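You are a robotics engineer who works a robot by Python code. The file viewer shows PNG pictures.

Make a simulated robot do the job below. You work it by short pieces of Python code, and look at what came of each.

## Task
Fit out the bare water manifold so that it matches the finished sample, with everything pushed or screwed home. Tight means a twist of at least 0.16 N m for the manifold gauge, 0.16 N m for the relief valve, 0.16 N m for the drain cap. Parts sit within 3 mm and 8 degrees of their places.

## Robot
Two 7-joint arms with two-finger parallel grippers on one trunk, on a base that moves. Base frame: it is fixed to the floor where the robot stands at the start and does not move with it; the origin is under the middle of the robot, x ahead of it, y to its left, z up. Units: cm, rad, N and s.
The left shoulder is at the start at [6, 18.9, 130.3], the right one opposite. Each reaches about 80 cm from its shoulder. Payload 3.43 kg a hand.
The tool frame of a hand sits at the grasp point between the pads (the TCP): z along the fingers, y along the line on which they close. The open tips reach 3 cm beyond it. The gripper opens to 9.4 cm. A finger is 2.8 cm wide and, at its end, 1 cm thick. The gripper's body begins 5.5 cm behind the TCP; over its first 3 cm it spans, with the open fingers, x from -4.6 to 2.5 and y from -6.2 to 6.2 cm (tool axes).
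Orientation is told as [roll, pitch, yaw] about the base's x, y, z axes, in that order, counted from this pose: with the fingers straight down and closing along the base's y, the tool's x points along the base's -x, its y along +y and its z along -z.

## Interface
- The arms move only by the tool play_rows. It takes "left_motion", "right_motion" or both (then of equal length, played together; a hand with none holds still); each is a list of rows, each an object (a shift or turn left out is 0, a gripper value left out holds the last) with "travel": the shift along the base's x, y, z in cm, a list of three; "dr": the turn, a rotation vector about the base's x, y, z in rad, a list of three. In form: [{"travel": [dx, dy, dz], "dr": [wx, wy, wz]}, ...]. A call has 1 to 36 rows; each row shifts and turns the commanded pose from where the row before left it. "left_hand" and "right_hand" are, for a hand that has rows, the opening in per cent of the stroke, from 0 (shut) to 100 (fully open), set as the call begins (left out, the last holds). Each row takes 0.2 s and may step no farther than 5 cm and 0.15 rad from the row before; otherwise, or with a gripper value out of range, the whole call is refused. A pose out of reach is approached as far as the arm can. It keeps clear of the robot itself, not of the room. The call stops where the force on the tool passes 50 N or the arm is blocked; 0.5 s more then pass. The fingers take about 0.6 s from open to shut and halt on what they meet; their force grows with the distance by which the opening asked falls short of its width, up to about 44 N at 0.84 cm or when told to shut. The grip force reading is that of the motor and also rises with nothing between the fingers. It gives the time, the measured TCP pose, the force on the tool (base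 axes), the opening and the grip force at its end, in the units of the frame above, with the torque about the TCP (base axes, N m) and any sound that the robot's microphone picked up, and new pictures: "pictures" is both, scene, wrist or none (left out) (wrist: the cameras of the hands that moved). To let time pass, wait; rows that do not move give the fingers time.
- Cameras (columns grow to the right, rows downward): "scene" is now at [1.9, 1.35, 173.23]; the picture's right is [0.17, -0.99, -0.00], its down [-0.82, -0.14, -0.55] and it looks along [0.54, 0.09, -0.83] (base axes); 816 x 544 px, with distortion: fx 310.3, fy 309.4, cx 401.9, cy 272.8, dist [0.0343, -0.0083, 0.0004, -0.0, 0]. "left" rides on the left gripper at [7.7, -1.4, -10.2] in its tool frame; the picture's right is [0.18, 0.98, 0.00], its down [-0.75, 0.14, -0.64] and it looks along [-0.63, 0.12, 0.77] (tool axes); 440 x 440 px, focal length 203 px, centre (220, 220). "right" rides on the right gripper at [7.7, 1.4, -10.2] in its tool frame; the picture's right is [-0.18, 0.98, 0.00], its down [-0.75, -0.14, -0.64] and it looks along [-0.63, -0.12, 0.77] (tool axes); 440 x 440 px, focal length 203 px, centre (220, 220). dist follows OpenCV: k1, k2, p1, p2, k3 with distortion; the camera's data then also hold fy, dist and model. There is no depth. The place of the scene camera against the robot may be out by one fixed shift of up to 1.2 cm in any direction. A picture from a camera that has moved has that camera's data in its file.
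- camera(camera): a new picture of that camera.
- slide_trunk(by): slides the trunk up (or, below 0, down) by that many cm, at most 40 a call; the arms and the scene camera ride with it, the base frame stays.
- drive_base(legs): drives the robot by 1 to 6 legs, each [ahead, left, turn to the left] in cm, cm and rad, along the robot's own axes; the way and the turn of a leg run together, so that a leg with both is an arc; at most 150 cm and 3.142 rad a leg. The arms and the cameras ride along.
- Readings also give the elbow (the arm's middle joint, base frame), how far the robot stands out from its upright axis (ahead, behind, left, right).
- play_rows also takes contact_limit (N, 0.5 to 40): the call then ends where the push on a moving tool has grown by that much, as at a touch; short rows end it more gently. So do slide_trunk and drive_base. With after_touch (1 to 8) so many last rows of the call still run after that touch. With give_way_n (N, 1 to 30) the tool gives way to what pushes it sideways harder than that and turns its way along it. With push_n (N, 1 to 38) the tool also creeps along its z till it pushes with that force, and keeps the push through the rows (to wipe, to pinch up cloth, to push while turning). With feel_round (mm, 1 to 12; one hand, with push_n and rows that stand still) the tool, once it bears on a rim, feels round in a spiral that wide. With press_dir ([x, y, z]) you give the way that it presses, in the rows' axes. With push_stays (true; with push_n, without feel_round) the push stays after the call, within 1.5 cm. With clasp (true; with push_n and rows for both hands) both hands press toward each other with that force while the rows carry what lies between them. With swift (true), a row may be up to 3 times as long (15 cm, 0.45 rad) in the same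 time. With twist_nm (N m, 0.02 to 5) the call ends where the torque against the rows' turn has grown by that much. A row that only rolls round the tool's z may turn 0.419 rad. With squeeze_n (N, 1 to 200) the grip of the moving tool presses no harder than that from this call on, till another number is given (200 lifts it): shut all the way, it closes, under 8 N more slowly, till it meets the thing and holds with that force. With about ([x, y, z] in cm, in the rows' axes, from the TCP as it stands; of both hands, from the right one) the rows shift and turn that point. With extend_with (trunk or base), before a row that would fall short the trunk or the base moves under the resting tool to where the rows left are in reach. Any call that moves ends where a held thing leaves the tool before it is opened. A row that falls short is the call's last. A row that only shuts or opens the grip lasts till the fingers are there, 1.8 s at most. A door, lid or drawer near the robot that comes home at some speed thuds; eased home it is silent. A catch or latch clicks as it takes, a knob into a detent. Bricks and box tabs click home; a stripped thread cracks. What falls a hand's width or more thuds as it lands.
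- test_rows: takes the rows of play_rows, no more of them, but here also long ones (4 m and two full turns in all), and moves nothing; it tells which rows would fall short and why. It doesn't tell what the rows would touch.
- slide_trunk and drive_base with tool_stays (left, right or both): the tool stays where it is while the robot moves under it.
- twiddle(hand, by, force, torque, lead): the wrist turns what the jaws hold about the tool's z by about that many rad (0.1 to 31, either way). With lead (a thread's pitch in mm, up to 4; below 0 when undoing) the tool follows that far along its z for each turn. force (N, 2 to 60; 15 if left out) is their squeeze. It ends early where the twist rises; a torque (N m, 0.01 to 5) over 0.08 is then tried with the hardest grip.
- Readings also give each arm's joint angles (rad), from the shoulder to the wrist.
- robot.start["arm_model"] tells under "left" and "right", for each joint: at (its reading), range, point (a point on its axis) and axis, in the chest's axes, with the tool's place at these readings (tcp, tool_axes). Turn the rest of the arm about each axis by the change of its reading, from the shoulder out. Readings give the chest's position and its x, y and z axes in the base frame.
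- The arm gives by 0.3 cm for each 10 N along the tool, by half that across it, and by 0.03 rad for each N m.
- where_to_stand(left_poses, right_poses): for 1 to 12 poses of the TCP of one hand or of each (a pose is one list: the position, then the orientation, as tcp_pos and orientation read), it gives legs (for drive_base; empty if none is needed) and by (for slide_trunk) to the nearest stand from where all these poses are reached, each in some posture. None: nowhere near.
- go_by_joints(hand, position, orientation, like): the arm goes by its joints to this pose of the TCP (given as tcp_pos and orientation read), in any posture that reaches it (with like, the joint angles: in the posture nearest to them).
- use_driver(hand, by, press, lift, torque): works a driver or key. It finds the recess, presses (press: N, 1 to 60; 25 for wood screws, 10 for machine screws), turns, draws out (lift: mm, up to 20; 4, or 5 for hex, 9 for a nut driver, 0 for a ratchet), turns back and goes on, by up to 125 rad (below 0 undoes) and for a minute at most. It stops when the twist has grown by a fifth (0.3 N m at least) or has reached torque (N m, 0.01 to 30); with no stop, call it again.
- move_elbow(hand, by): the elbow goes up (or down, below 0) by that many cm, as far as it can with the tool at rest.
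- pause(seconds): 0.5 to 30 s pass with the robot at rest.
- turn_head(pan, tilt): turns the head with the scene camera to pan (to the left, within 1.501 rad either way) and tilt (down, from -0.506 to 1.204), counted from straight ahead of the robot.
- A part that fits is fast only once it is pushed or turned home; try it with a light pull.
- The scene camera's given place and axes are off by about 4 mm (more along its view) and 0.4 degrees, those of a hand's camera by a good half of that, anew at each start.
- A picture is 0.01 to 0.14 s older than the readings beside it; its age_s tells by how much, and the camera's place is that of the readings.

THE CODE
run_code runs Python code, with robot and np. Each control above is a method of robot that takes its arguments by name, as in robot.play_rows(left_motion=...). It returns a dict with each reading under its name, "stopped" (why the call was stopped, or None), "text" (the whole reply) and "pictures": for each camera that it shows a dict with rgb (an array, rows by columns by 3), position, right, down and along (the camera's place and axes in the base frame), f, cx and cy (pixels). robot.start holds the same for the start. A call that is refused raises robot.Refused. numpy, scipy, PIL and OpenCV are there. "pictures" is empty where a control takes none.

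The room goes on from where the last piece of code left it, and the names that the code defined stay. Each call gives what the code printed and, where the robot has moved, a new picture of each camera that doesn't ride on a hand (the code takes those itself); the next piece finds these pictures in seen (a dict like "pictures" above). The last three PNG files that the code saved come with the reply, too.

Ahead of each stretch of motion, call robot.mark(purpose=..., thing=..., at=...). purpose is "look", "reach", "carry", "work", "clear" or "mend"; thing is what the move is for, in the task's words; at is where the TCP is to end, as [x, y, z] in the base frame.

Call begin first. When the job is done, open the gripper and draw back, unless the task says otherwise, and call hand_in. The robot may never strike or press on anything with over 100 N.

Request:
begin()

```text
The code runs in /workdir/runs/start0.
time_s: 0.0
left_tcp_pos: [43.37, 18.75, 115.47]
left_orientation: [0.0, 0.001, 0.0]
left_force: [0.3, 0.6, -0.3]
left_moment: [-0.03, 0.01, 0.02]
left_width: 9.4
left_finger_force: 0.0
left_joint angles: [-0.003, 0.363, 0.304, 1.826, 0.0, 0.648, 0.003]
left_elbow: [24.11, 18.72, 155.27]
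right_tcp_pos: [31.0, -16.32, 113.22]
right_orientation: [-0.001, 0.002, 0.0]
right_force: [-0.3, 0.4, -0.9]
right_moment: [-0.02, 0.04, -0.03]
right_width: 9.4
right_finger_force: 0.1
right_joint angles: [-0.105, 0.007, 0.571, 2.18, 0.0, 0.382, 0.106]
right_elbow: [17.32, -17.59, 157.53]
trunk travel left (down, up): [-87.5, 11.5]
robot x, y, heading: [0.04, -0.26, 0.001]
stands out: [48.0, 23.0, 25.5, 26.1]
chest position: [0.2, 0.07, 130.3]
chest axes: [[1.0, 0.0, -0.0013], [0.0, 1.0, -0.0001], [0.0013, 0.0001, 1.0]]
head pan, tilt: [0.171, 0.983]
at 0 s; pictures: scene
```

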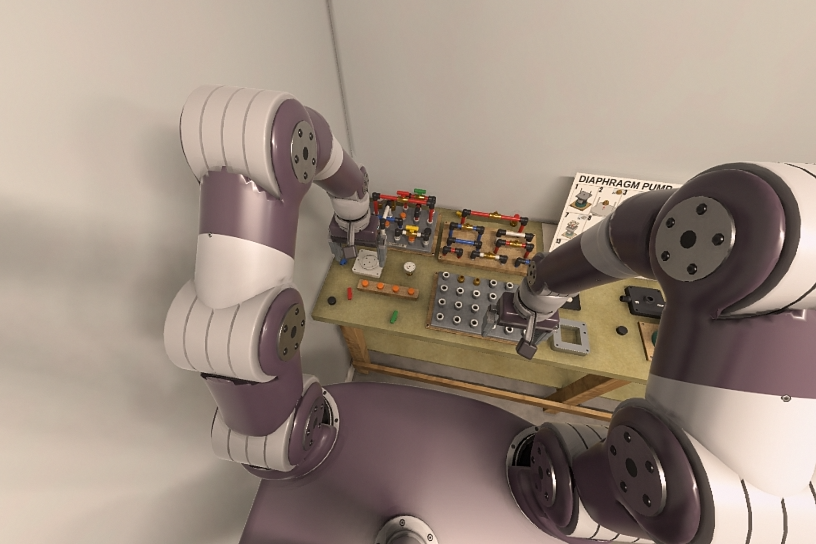

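```python
from PIL import Image
import cv2, json
print(robot.start.keys())
print(robot.start['arm_model'])
s=robot.camera(camera='scene'); l=robot.camera(camera='left'); r=robot.camera(camera='right')
for n,d in (('scene',s),('left',l),('right',r)):
    p=d['pictures'][n]
    print(n,{k:v for k,v in p.items() if k!='rgb'})
S=s['pictures']['scene']
Image.fromarray(S['rgb'][150:380,300:680]).resize((1520,920),Image.LANCZOS).save('s.png')
Image.fromarray(l['pictures']['left']['rgb']).resize((1100,1100),Image.LANCZOS).save('l.png')
Image.fromarray(r['pictures']['right']['rgb']).resize((1100,1100),Image.LANCZOS).save('r.png')
```

```text
dict_keys(['stopped', 'text', 'time_s', 'left_tcp_pos', 'left_orientation', 'left_force', 'left_moment', 'left_width', 'left_finger_force', 'left_joint angles', 'left_elbow', 'right_tcp_pos', 'right_orientation', 'right_force', 'right_moment', 'right_width', 'right_finger_force', 'right_joint angles', 'right_elbow', 'trunk travel left (down, up)', 'robot x, y, heading', 'stands out', 'chest position', 'chest axes', 'head pan, tilt', 'pictures', 'arm_model'])
{'left': {'at': [-0.00367, 0.36373, 0.30404, 1.82631, -0.00017, 0.64717, 0.00367], 'range': [[-2.25147, 2.25147], [-0.31416, 2.70526], [-0.45379, 1.65806], [0.03491, 2.56563], [-2.86234, 2.86234], [-2.00713, 0.95993], [-3.00197, 3.00197]], 'point': [[5.85, 18.87, -9.95], [5.84, 18.87, 0.05], [11.46, 18.85, 14.89], [24.01, 18.81, 25.23], [32.0, 18.78, 20.43], [43.11, 18.74, 5.77], [43.12, 18.74, -1.23]], 'axis': [[-0.0013, -0.0001, 1.0], [0.0036, 1.0, 0.0001], [0.0036, 1.0, 0.0001], [0.0036, 1.0, 0.0001], [-0.6042, 0.0021, 0.7968], [0.0037, 1.0, 0.0001], [-0.0016, -0.0001, 1.0]], 'slides': [False, False, False, False, False, False, False], 'tcp': [43.14, 18.74, -14.73], 'tool_axes': [[-1.0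, 0.0, -0.0016], [0.0, 1.0, 0.0001], [0.0016, 0.0001, -1.0]]}, 'right': {'at': [-0.10524, 0.0075, 0.57142, 2.18061, -0.00052, 0.38188, 0.10577], 'range': [[-2.25147, 2.25147], [-0.31416, 2.70526], [-0.45379, 1.65806], [0.03491, 2.56563], [-2.86234, 2.86234], [-2.00713, 0.95993], [-3.00197, 3.00197]], 'point': [[5.85, -18.89, -9.95], [5.84, -18.89, 0.05], [5.93, -18.88, 15.92], [17.44, -17.66, 27.33], [23.86, -16.99, 20.6], [30.7, -16.26, 3.54], [30.71, -16.27, -3.46]], 'axis': [[0.0013, 0.0001, -1.0], [-0.1051, 0.9945, -0.0001], [-0.1051, 0.9945, -0.0001], [-0.1051, 0.9945, -0.0001], [0.372, 0.0392, -0.9274], [-0.1056, 0.9944, -0.0003], [0.0015, -0.0001, -1.0]], 'slides': [False, False, False, False, False, False, False], 'tcp': [30.73, -16.27, -16.96], 'tool_axes': [[-1.0, 0.0, -0.0015], [0.0, 1.0, -0.0001], [0.0015, -0.0001, -1.0]]}}
scene {'position': array([  1.9 ,   1.35, 173.23]), 'right': array([ 1.709e-01, -9.853e-01, -1.000e-04]), 'down': array([-0.8209, -0.1423, -0.5531]), 'along': array([ 0.5449,  0.0947, -0.8331]), 'f': 310.3, 'cx': 401.9, 'cy': 272.8, 'fy': 309.4, 'dist': array([ 0.0343, -0.0083,  0.0004, -0.    ,  0.    ]), 'model': 'radial', 'age_s': 0.037}
left {'position': array([ 35.98,  17.25, 125.48]), 'right': array([-0.1837,  0.983 , -0.0013]), 'down': array([0.7539, 0.1417, 0.6415]), 'along': array([ 0.6307,  0.1169, -0.7671]), 'f': 202.8, 'cx': 220.0, 'cy': 220.0, 'age_s': 0.028}
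right {'position': array([ 23.29, -14.82, 123.26]), 'right': array([ 0.1849,  0.9827, -0.0022]), 'down': array([ 0.7541, -0.1405,  0.6415]), 'along': array([ 0.6301, -0.1203, -0.7671]), 'f': 202.8, 'cx': 220.0, 'cy': 220.0, 'age_s': 0.027}
at 0 s; pictures: s.png, l.png, r.png
```

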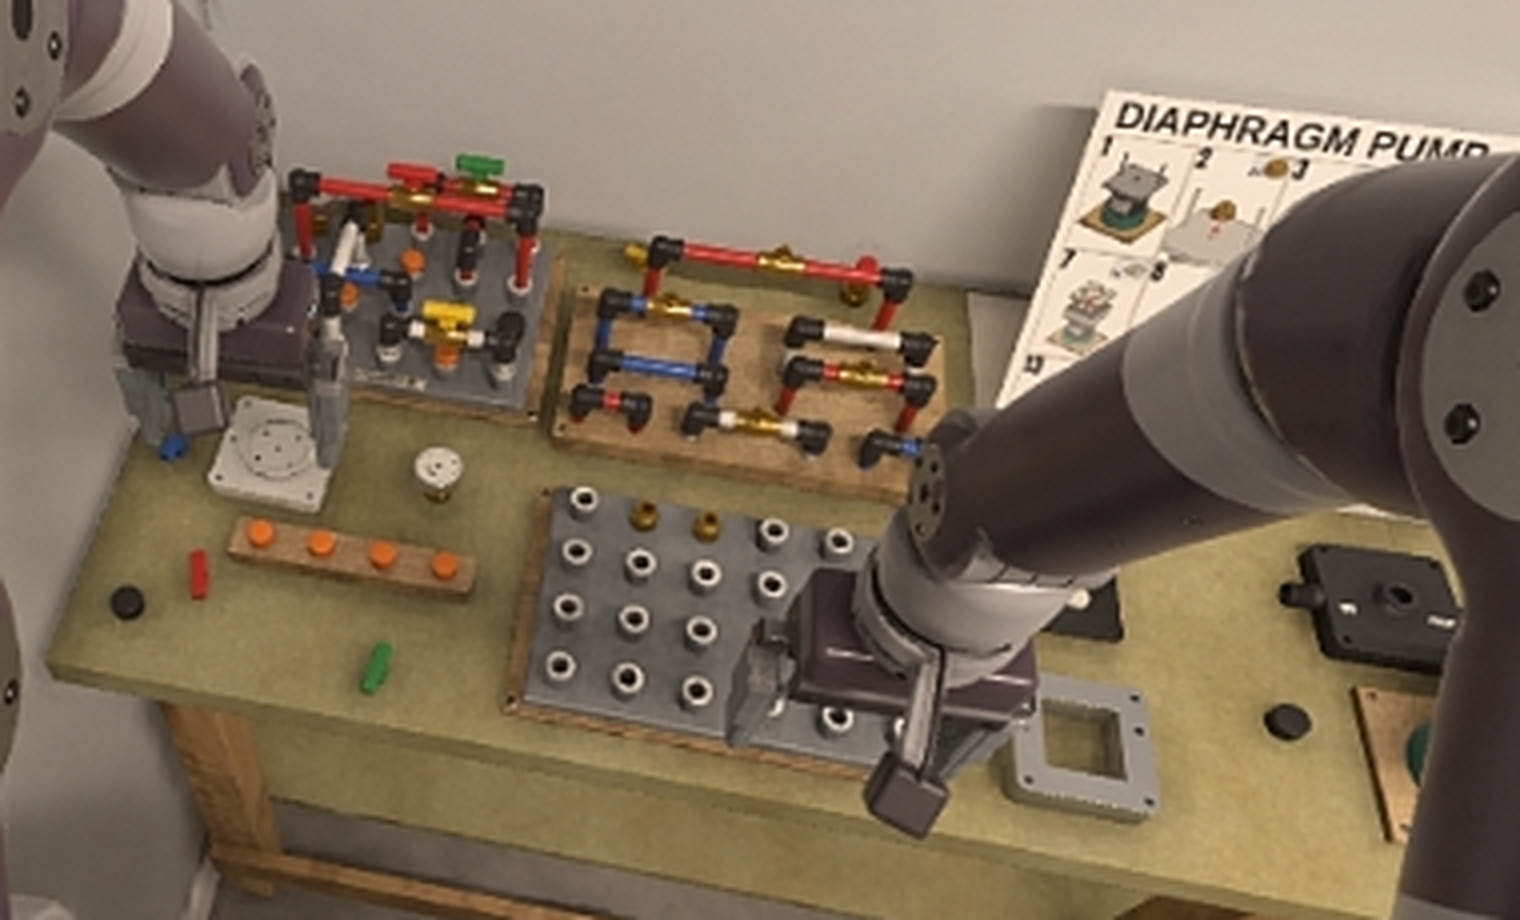

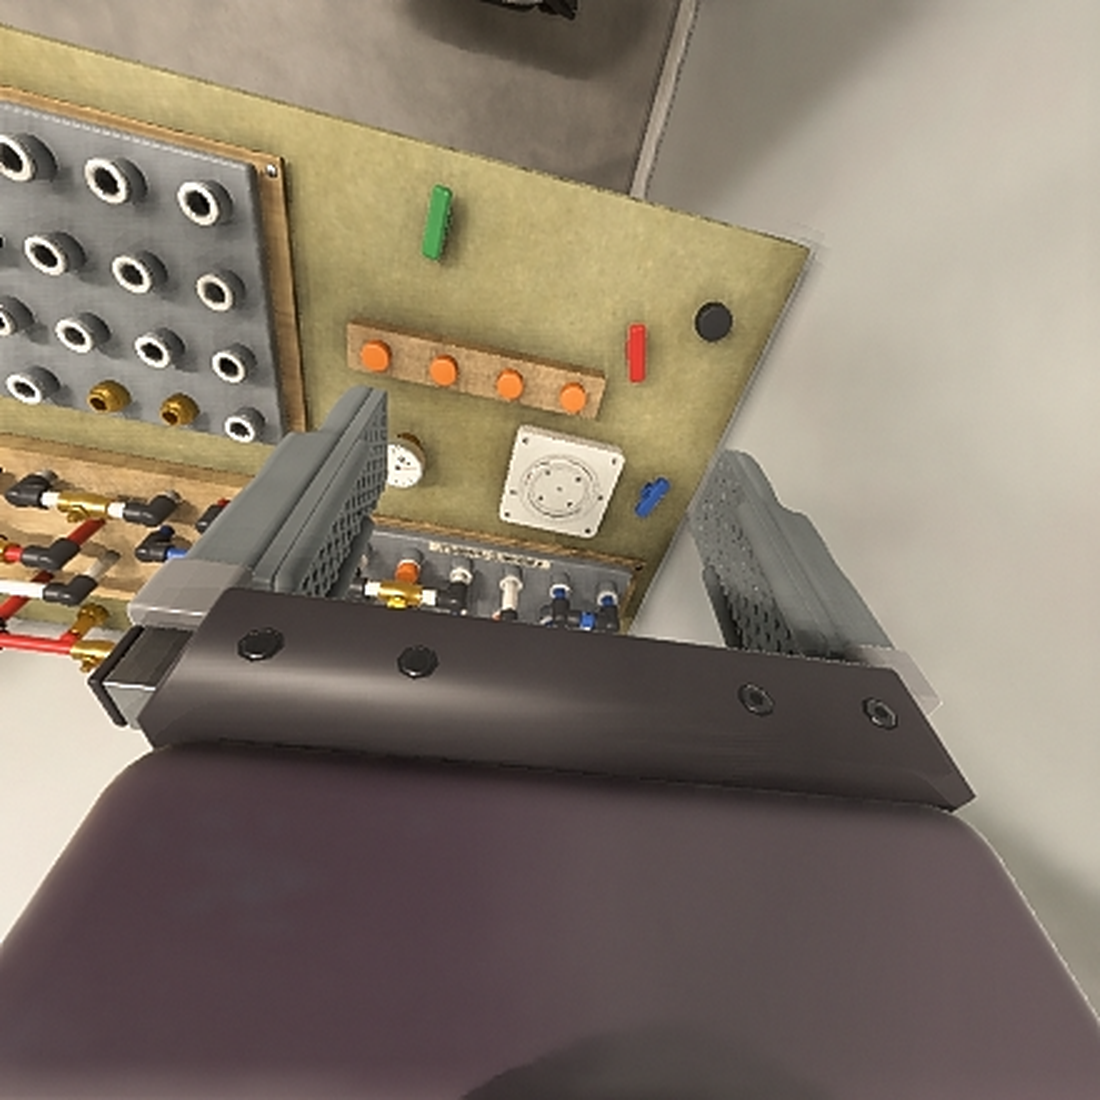

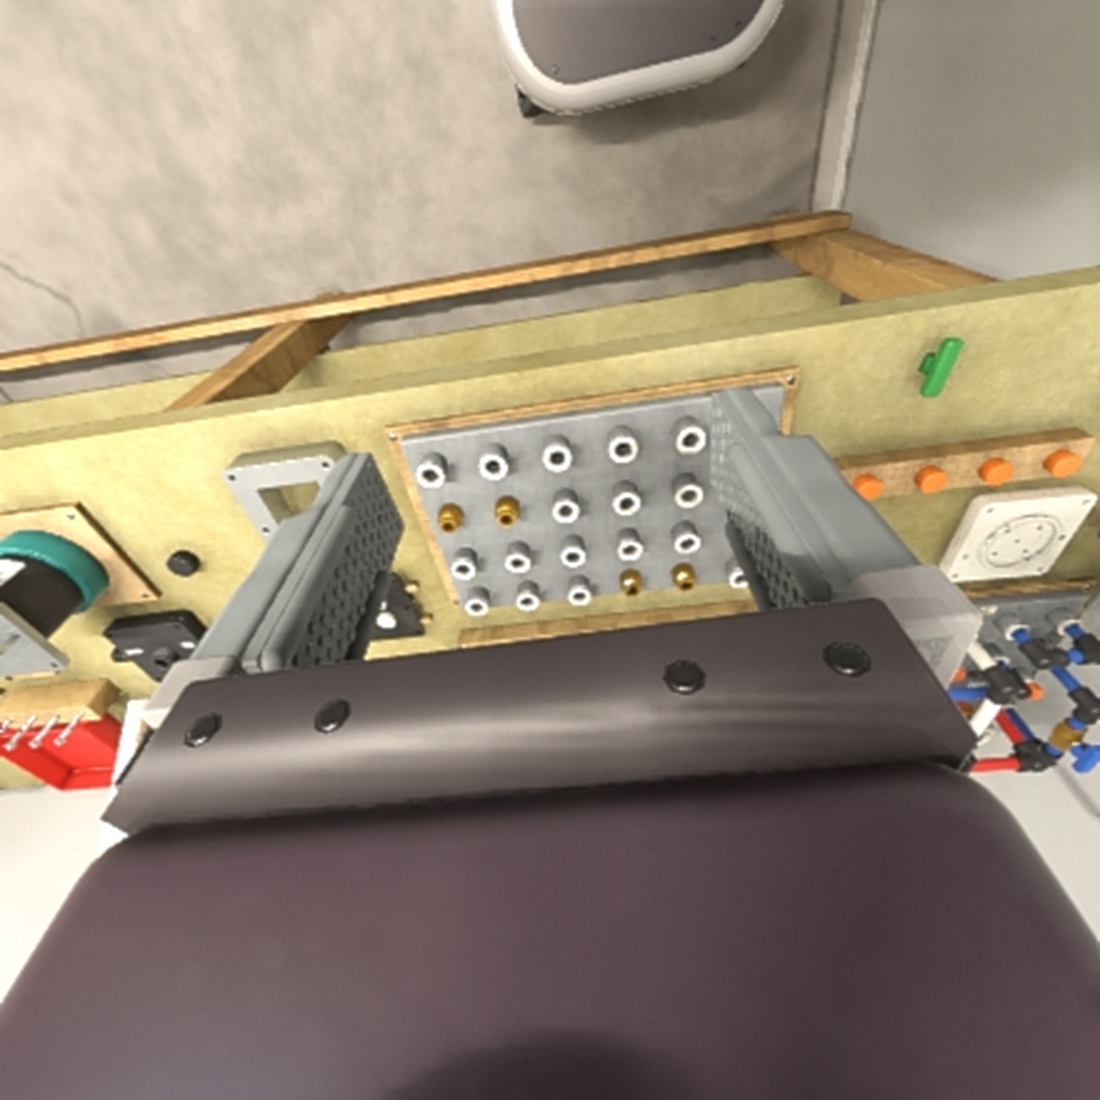

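```python
from scipy.spatial.transform import Rotation as Rot
from scipy.optimize import least_squares
np.set_printoptions(precision=2,suppress=True,linewidth=160)
def ray(p,u,v):
    if 'dist' in p:
        K=np.array([[p['f'],0,p['cx']],[0,p['fy'],p['cy']],[0,0,1]])
        x,y=cv2.undistortPoints(np.array([[[u,v]]],float),K,np.array(p['dist']))[0,0]
    else:
        x=(u-p['cx'])/p['f']; y=(v-p['cy'])/p['f']
    d=np.array(p['along'])+x*np.array(p['right'])+y*np.array(p['down'])
    return np.array(p['position'],float),d/np.linalg.norm(d)
def onz(p,u,v,z):
    o,d=ray(p,u,v); return o+d*(z-o[2])/d[2]
def proj(p,X):
    X=np.asarray(X,float); D=X-np.array(p['position'])
    z=D@np.array(p['along']); x=D@np.array(p['right'])/z; y=D@np.array(p['down'])/z
    if 'dist' in p:
        k1,k2,p1,p2,k3=p['dist']; r2=x*x+y*y; k=1+k1*r2+k2*r2**2+k3*r2**3
        x,y=x*k+2*p1*x*y+p2*(r2+2*x*x), y*k+p1*(r2+2*y*y)+2*p2*x*y
        return np.stack([p['cx']+p['f']*x,p['cy']+p['fy']*y],-1)
    return np.stack([p['cx']+p['f']*x,p['cy']+p['f']*y],-1)
def tri(obs):
    A=np.zeros((3,3));b=np.zeros(3);rs=[]
    for p,u,v in obs:
        o,d=ray(p,u,v);M=np.eye(3)-np.outer(d,d);A+=M;b+=M@o;rs.append((o,M))
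    X=np.linalg.solve(A,b)
    return X,[round(float(np.linalg.norm(M@(X-o))),2) for o,M in rs]
def ortho(p,z,x0,x1,y0,y1,s=20,grid=5):
    # x up, y left
    xs=np.arange(x1,x0,-1/s); ys=np.arange(y1,y0,-1/s)
    X,Y=np.meshgrid(xs,ys,indexing='ij')
    uv=proj(p,np.stack([X,Y,np.full_like(X,z)],-1)).astype(np.float32)
    im=cv2.remap(np.ascontiguousarray(p['rgb']),uv[...,0],uv[...,1],cv2.INTER_CUBIC)
    if grid:
        for x in np.arange(np.ceil(x0/grid)*grid,x1,grid):
            r=int((x1-x)*s); cv2.line(im,(0,r),(12,r),(0,255,255),1); cv2.putText(im,f'{x:g}',(14,r+4),0,0.45,(0,255,255),1)
            for y in np.arange(np.ceil(y0/grid)*grid,y1,grid):
                c=int((y1-y)*s); cv2.drawMarker(im,(c,r),(0,255,255),0,7,1)
        for y in np.arange(np.ceil(y0/grid)*grid,y1,grid):
            c=int((y1-y)*s); cv2.putText(im,f'{y:g}',(c-8,14),0,0.45,(0,255,255),1)
    return im
def save(im,n): Image.fromarray(im).save(n)
def crop(p,u0,v0,u1,v1,k,n=None,rot=False,ticks=10):
    im=np.array(Image.fromarray(p['rgb'][v0:v1,u0:u1]).resize(((u1-u0)*k,(v1-v0)*k),Image.BICUBIC))
    if ticks:
        for u in range(-(-u0//ticks)*ticks,u1,ticks):
            c=int((u-u0+0.5)*k); cv2.line(im,(c,0),(c,6),(0,255,255),1)
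            if u%(2*ticks)==0 or k>5: cv2.putText(im,str(u),(c-12,18),0,0.4,(0,255,255),1)
        for v in range(-(-v0//ticks)*ticks,v1,ticks):
            c=int((v-v0+0.5)*k); cv2.line(im,(0,c),(6,c),(0,255,255),1)
            if v%(2*ticks)==0 or k>5: cv2.putText(im,str(v),(8,c+4),0,0.4,(0,255,255),1)
    if rot: im=im[::-1,::-1].copy()
    if n: save(im,n)
    return im
L0=l['pictures']['left'];R0=r['pictures']['right'];S0=S
def sc(u,v): return (S0,300+u/4-.5,150+v/4-.5)
def wl(u,v): return (L0,u/2.5-.5,v/2.5-.5)
def wr(u,v): return (R0,u/2.5-.5,v/2.5-.5)
print(tri([sc(559,665),wl(199,203)]))
print(tri([sc(627,677),wl(107,181),wr(691,439)]))
print(tri([sc(696,690),wl(11,157),wr(622,449)]))
print(tri([sc(583,498),wl(241,428),wr(738,578)]))
print(tri([sc(772,531),wl(27,387),wr(579,596)]))
print('corner',tri([sc(511,703),wl(271,170),wr(791,379)]))
print('plug',tri([sc(443,564),wl(374,357),wr(866,487)]))
print('plug',tri([sc(260,532),wl(573,398),wr(1063,463)]))
print('table corner',tri([sc(48,660),wl(809,248)]))
print('green',tri([sc(377,667),wl(436,223),wr(943,367)]))
```

```text
(array([43.26, -2.57, 89.61]), [0.15, 0.15])
(array([43.19, -7.84, 88.86]), [0.45, 0.08, 0.4])
(array([ 43.06, -12.95,  88.76]), [0.46, 0.11, 0.36])
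(array([58.76, -3.44, 88.38]), [0.63, 0.32, 0.34])
(array([ 58.04, -18.46,  88.66]), [0.55, 0.25, 0.32])
corner (array([41.27,  0.29, 85.57]), [0.34, 0.07, 0.32])
plug (array([51.33,  6.94, 87.28]), [0.58, 0.29, 0.45])
plug (array([51.87, 22.17, 87.09]), [0.53, 0.3, 0.35])
table corner (array([39.03, 36.02, 85.51]), [0.28, 0.28])
green (array([42.09, 10.79, 86.31]), [0.38, 0.11, 0.36])
at 0 s; pictures: none, as the robot has not moved
```

```python
crop(S0,340,180,450,270,12,'a.png')
crop(S0,430,195,550,285,12,'b.png')
save(ortho(S0,88.5,35,100,-50,40,s=15),'c.png')
```

```text
at 0 s; pictures: a.png, b.png, c.png
```

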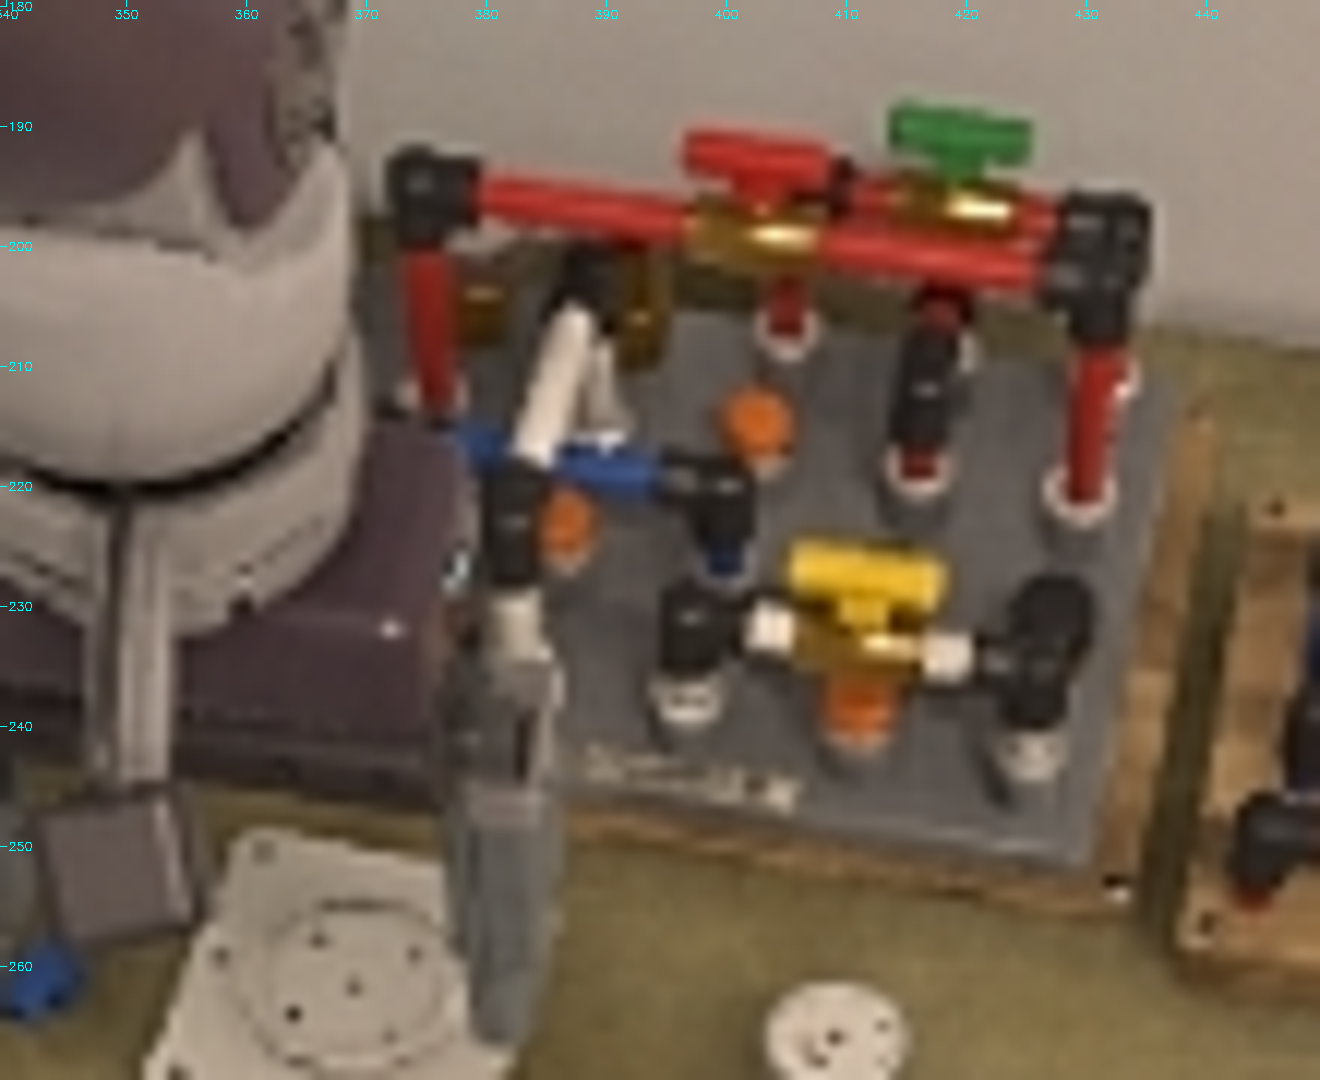

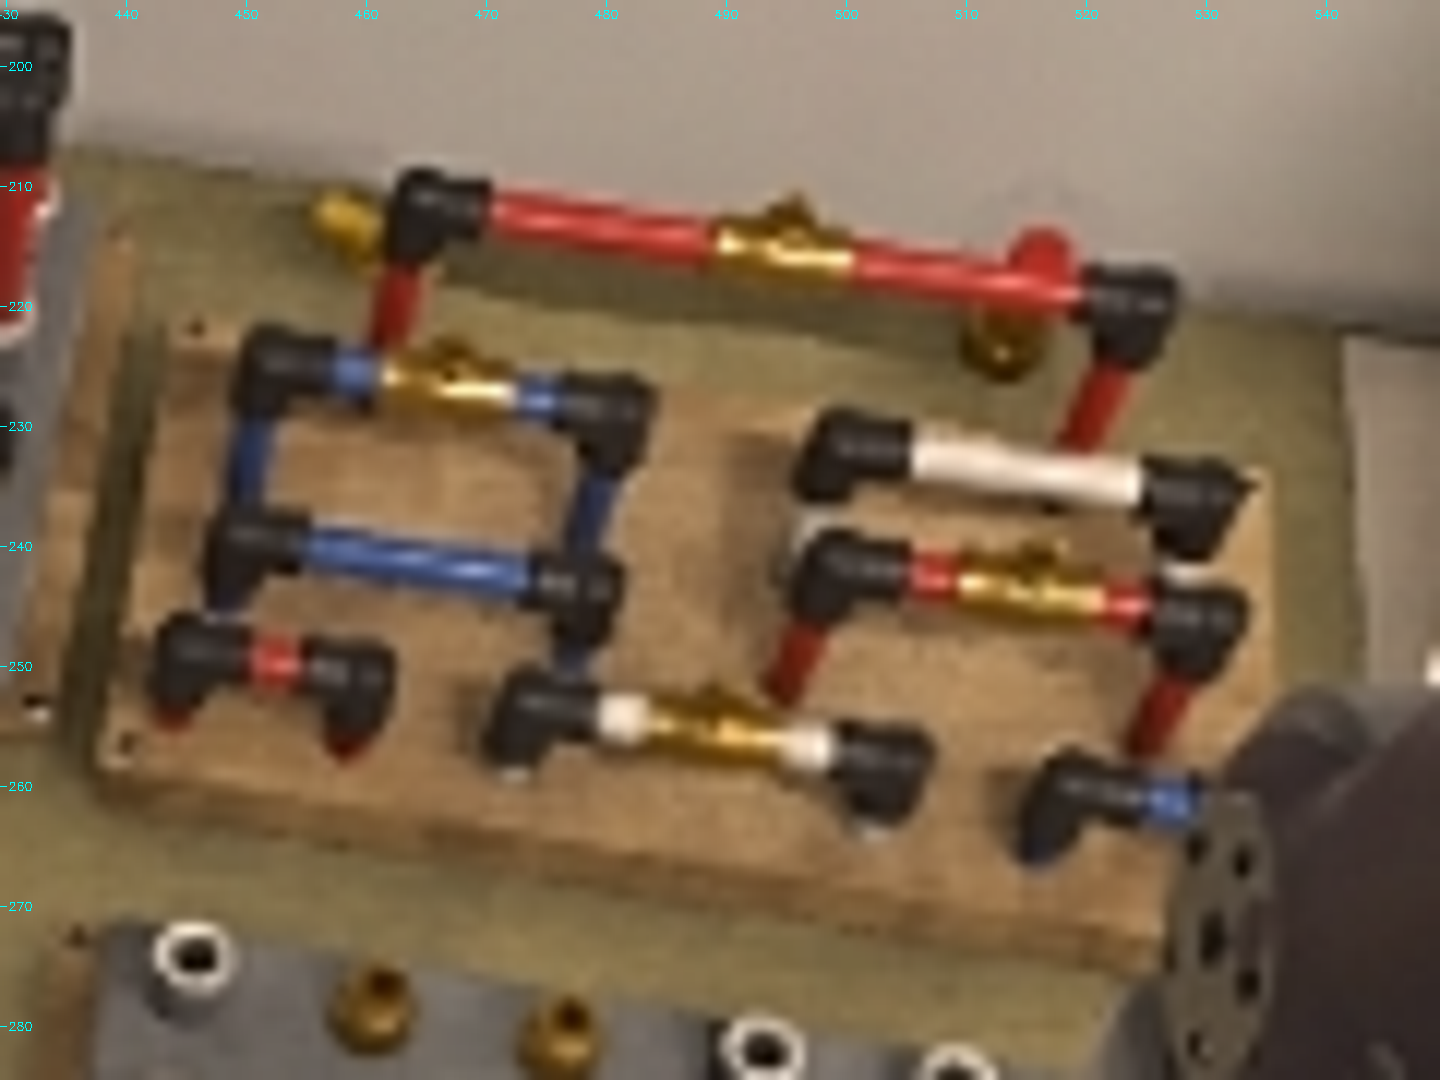

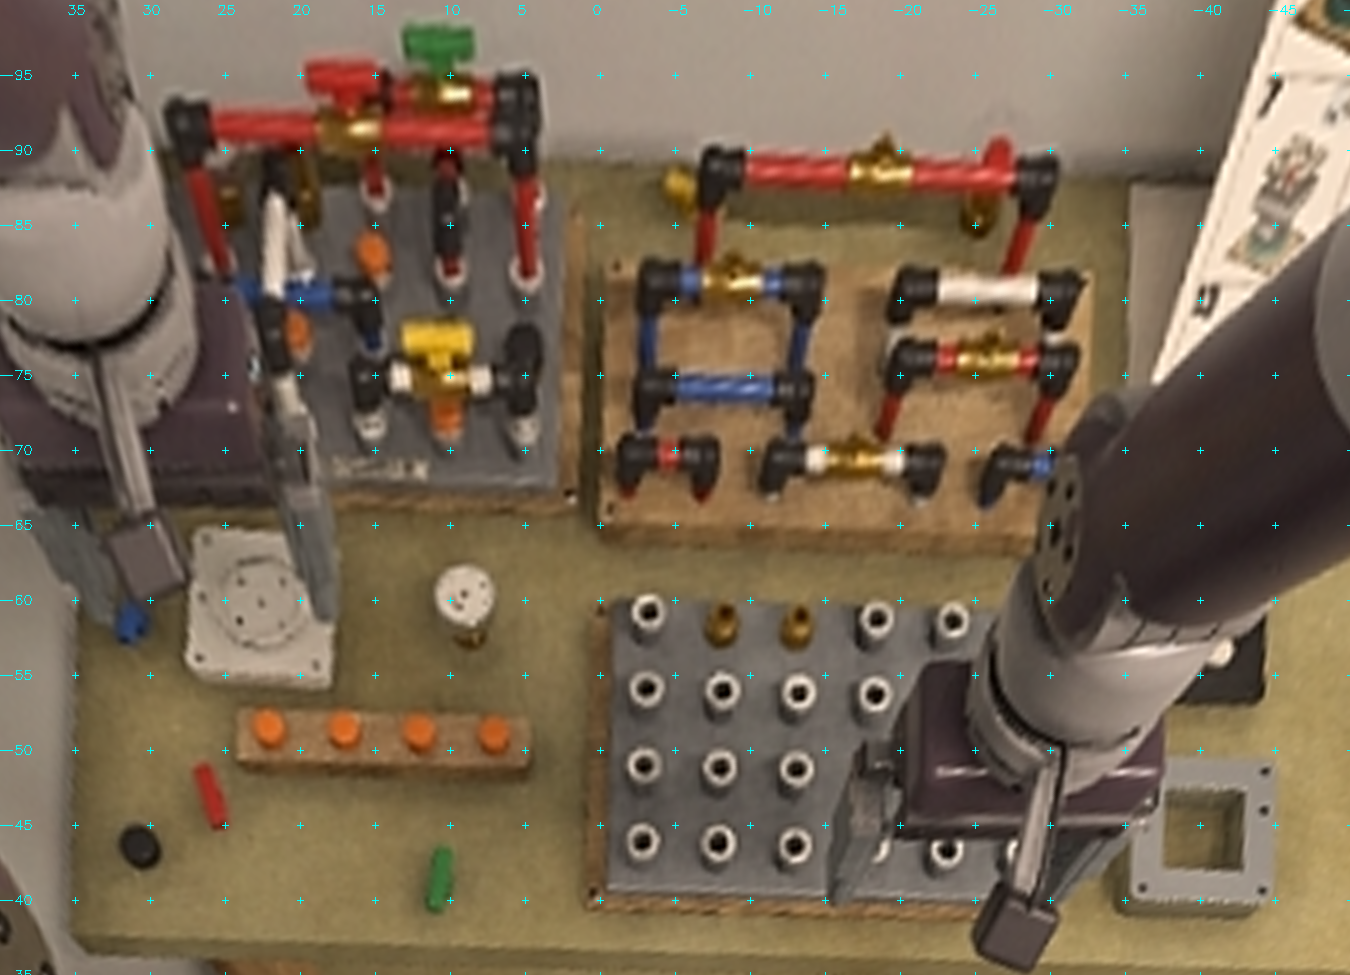

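```python
crop(S0,300,300,660,440,4,'a.png')
for z in (0,10,20,30): print('base front',z,onz(R0,650/2.5,100/2.5,z), 'rail',onz(R0,600/2.5,255/2.5,z))
for poses in ([[84,-25,91,0,0,0]],[[77,-18,98,0,0,0]],[[84,-5,87,0,0,0]],[[43,-28,91,0,0,0],[77,-18,98,0,0,0],[43,-3,91,0,0,0]],[[84,-25,91,0,0,0],[43,-28,91,0,0,0]]):
    print(poses, robot.where_to_stand(right_poses=poses)['text'])
print(robot.where_to_stand(left_poses=[[43,-8,91,0,0,0],[57,32,87,0,0,0],[48,-23,91,0,0,0],[53,-18,91,0,0,0]])['text'])
```

```text
base front 0 [23.04  3.46  0.  ] rail [45.94 -8.51  0.  ]
base front 10 [23.06  1.97 10.  ] rail [44.1  -9.02 10.  ]
base front 20 [23.08  0.49 20.  ] rail [42.26 -9.54 20.  ]
base front 30 [23.1  -0.99 30.  ] rail [ 40.42 -10.05  30.  ]
[[84, -25, 91, 0, 0, 0]] legs: [[15.0, -30.0, 0.0], [0.0, 0.0, 1.571]]
by: -20.0
[[77, -18, 98, 0, 0, 0]] legs: [[15.0, -7.5, 0.0], [0.0, 0.0, 1.571]]
by: 0.0
[[84, -5, 87, 0, 0, 0]] legs: [[15.0, -7.5, 0.0], [0.0, 0.0, 1.571]]
by: -20.0
[[43, -28, 91, 0, 0, 0], [77, -18, 98, 0, 0, 0], [43, -3, 91, 0, 0, 0]] legs: [[7.5, -7.5, 0.0], [0.0, 0.0, 1.047]]
by: -10.0
[[84, -25, 91, 0, 0, 0], [43, -28, 91, 0, 0, 0]] legs: [[15.0, -30.0, 0.0], [0.0, 0.0, 1.571]]
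by: 0.0
legs: [[7.5, -7.5, 0.0], [0.0, 0.0, -0.262]]
by: -10.0
at 0 s; pictures: scene, a.png
```

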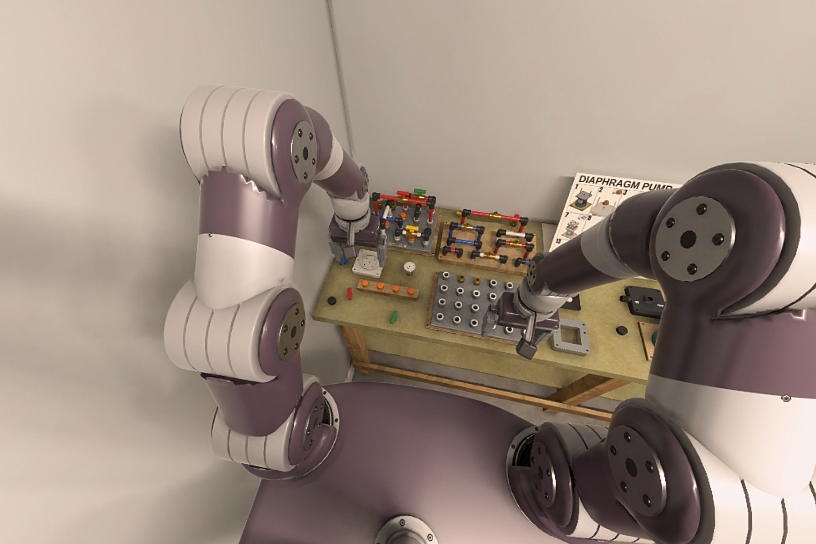

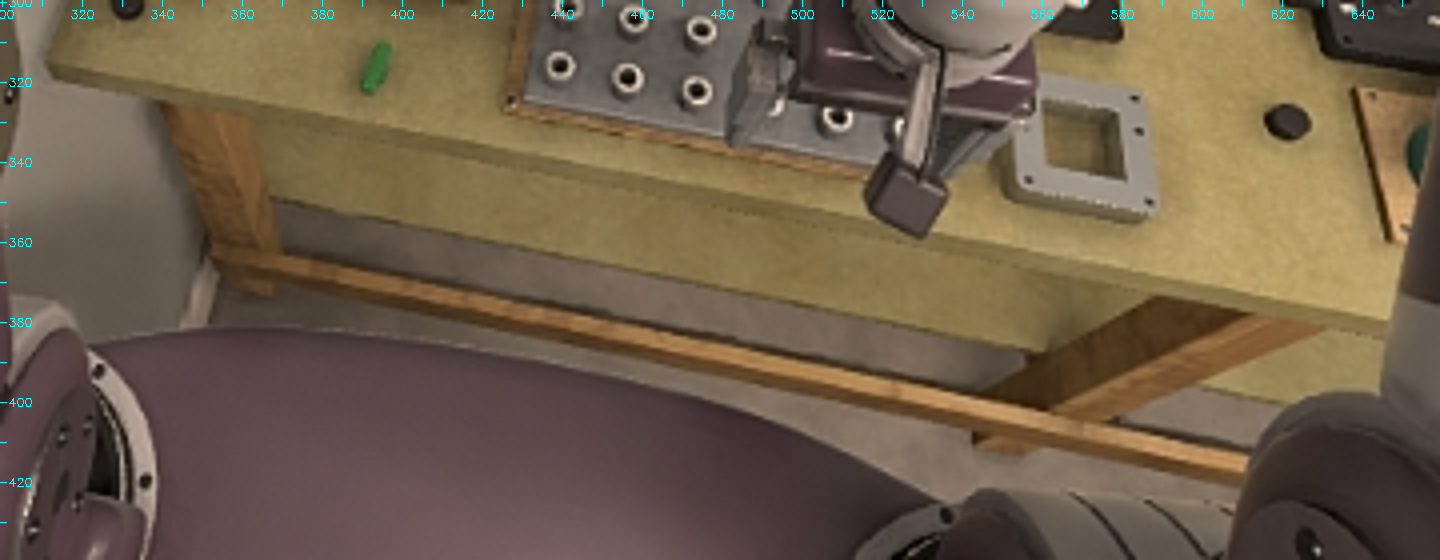

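```python
print('rail end',tri([(S0,352.3,361.5),wr(848,214)]))
print('leg/rail',tri([(S0,564,401),wr(285,322)]))
for uv in [(570,113),(650,97),(720,78),(770,30),(500,30),(520,85)]:
    print(uv,onz(R0,uv[0]/2.5,uv[1]/2.5,22),onz(R0,uv[0]/2.5,uv[1]/2.5,10))
print('table edge',onz(S0,312,315,85),onz(S0,640,377,85))
print('table back',onz(S0,440,207,85),onz(S0,540,222,85))
print('relief base',onz(S0,512.5,223,86.5), 'top',[onz(S0,516,215.5,z) for z in (90,91,92,93)])
print('yellow',onz(S0,459,213,86.5))
crop(R0,180,0,330,70,8,'a.png')
```

```text
rail end (array([45.17, 33.96, 18.07]), [1.1, 1.1])
leg/rail (array([ 35.52, -51.77,  54.54]), [0.37, 0.37])
(570, 113) [ 22.32 -11.79  22.  ] [ 22.21 -11.43  10.  ]
(650, 97) [22.75  0.21 22.  ] [22.68  2.   10.  ]
(720, 78) [22.55 10.4  22.  ] [22.46 13.39 10.  ]
(770, 30) [18.81 17.15 22.  ] [18.28 20.94 10.  ]
(500, 30) [ 11.81 -20.02  22.  ] [ 10.45 -20.63  10.  ]
(520, 85) [ 17.88 -18.52  22.  ] [ 17.23 -18.96  10.  ]
table edge [39.21 36.31 85.  ] [ 36.87 -58.91  85.  ]
table back [93.14  1.86 85.  ] [ 91.49 -36.36  85.  ]
relief base [ 87.76 -25.67  86.5 ] top [array([ 88.26, -25.9 ,  90.  ]), array([ 87.22, -25.58,  91.  ]), array([ 86.18, -25.25,  92.  ]), array([ 85.14, -24.92,  93.  ])]
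yellow [89.61 -5.67 86.5 ]
at 0 s; pictures: a.png
```

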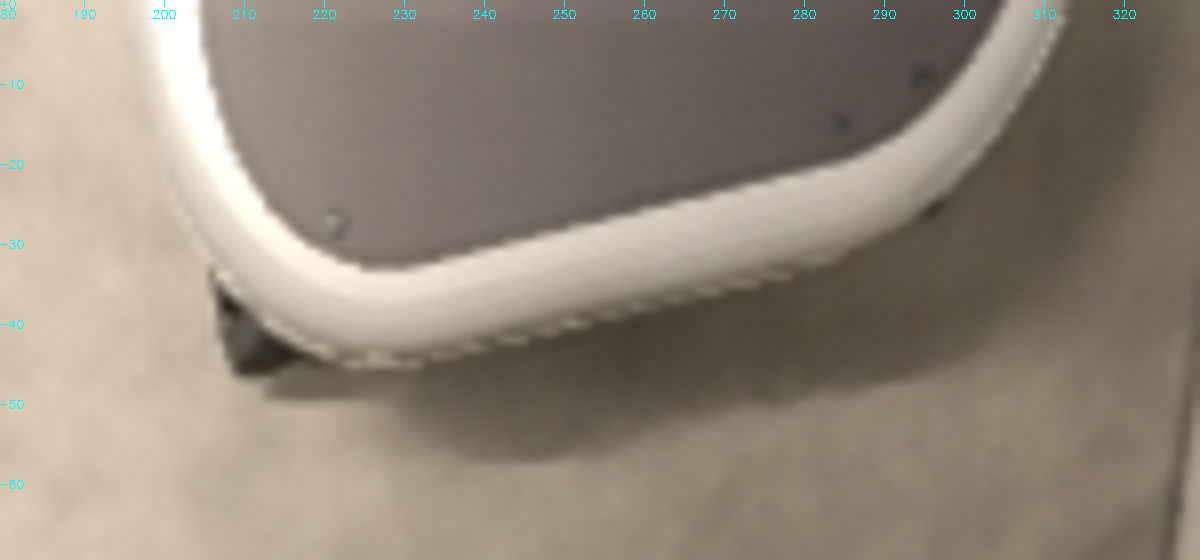

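```python
print(onz(S0,362.5,373,0),onz(S0,550,412.5,0),onz(R0,790/2.5,213/2.5,0),onz(R0,330/2.5,294/2.5,0))
for z in (5,10,15,20): print(z,onz(S0,450,382,z),onz(S0,450,385,z),onz(R0,600/2.5,247/2.5,z),onz(S0,352.5,362,z),onz(R0,848/2.5,212/2.5,z))
crop(R0,280,70,360,130,12,'a.png')
```

```text
[46.19 31.05  0.  ] [ 43.58 -68.1    0.  ] [45.62 30.4   0.  ] [ 42.41 -68.62   0.  ]
5 [ 48.25 -16.21   5.  ] [ 46.74 -16.33   5.  ] [43.6  -8.59  5.  ] [49.74 36.98  5.  ] [46.63 39.66  5.  ]
10 [ 46.88 -15.68  10.  ] [ 45.4  -15.81  10.  ] [42.75 -8.86 10.  ] [48.32 35.92 10.  ] [45.64 37.35 10.  ]
15 [ 45.5  -15.16  15.  ] [ 44.07 -15.28  15.  ] [41.89 -9.12 15.  ] [46.9  34.87 15.  ] [44.66 35.05 15.  ]
20 [ 44.12 -14.64  20.  ] [ 42.74 -14.76  20.  ] [41.03 -9.38 20.  ] [45.47 33.81 20.  ] [43.67 32.75 20.  ]
at 0 s; pictures: a.png
```

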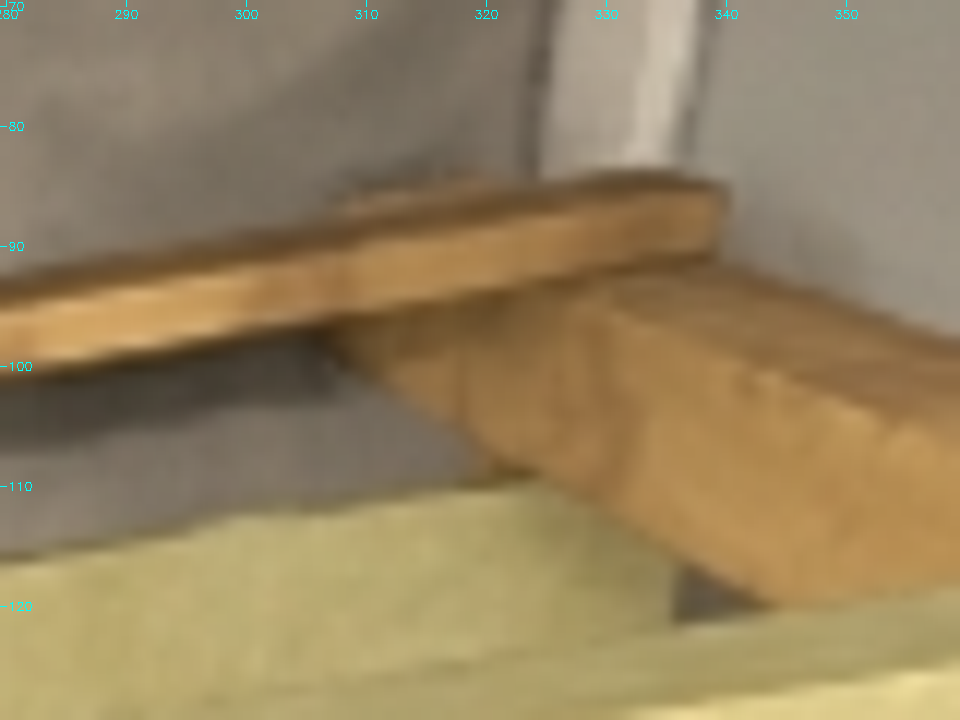

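```python
robot.mark(purpose='reach',thing='water manifold and its parts',at=[59.4,14.7,115.5])
last=robot.drive_base(legs=[[16,-4,0]])
print(last['text'])
def cam(n): return robot.camera(camera=n)['pictures'][n]
L1=cam('left');R1=cam('right');S1=cam('scene')
def show(p,n,k=3,v1=290,rot=True):
    im=crop(p,0,0,440,v1,k,None,ticks=0)
    if rot: im=im[::-1,::-1].copy()
    H,W=im.shape[:2]
    for u in range(0,440,20):
        c=int((u+.5)*k); c=W-1-c if rot else c
        cv2.line(im,(c,H-7),(c,H),(0,255,255),1); cv2.putText(im,str(u),(c-12,H-10),0,0.38,(0,255,255),1)
    for v in range(0,v1,20):
        c=int((v+.5)*k); c=H-1-c if rot else c
        cv2.line(im,(0,c),(7,c),(0,255,255),1); cv2.putText(im,str(v),(9,c+4),0,0.38,(0,255,255),1)
    save(im,n)
show(L1,'l.png');show(R1,'r.png')
crop(S1,300,200,640,400,4,'s.png')
```

```text
time_s: 2.1
left_tcp_pos: [59.73, 14.6, 115.34]
left_orientation: [0.0, 0.001, -0.002]
left_force: [-0.4, 0.1, -0.3]
left_moment: [-0.02, 0.02, 0.0]
left_width: 9.4
left_finger_force: 0.1
left_joint angles: [-0.003, 0.363, 0.304, 1.827, 0.0, 0.649, 0.003]
left_elbow: [40.36, 14.58, 155.45]
right_tcp_pos: [47.22, -20.36, 113.35]
right_orientation: [-0.001, 0.002, -0.001]
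right_force: [0.0, 0.6, 0.6]
right_moment: [0.02, -0.03, -0.01]
right_width: 9.4
right_finger_force: 0.1
right_joint angles: [-0.105, 0.007, 0.571, 2.182, 0.0, 0.384, 0.105]
right_elbow: [33.68, -21.93, 157.72]
trunk travel left (down, up): [-87.5, 11.5]
robot x, y, heading: [16.17, -4.05, -0.001]
stands out: [48.1, 26.0, 25.5, 26.1]
chest position: [16.47, -4.07, 130.15]
chest axes: [[1.0, -0.0018, -0.0018], [0.0018, 1.0, 0.0001], [0.0018, -0.0001, 1.0]]
head pan, tilt: [0.171, 0.983]
at 2 s; pictures: scene, l.png, r.png, s.png
```

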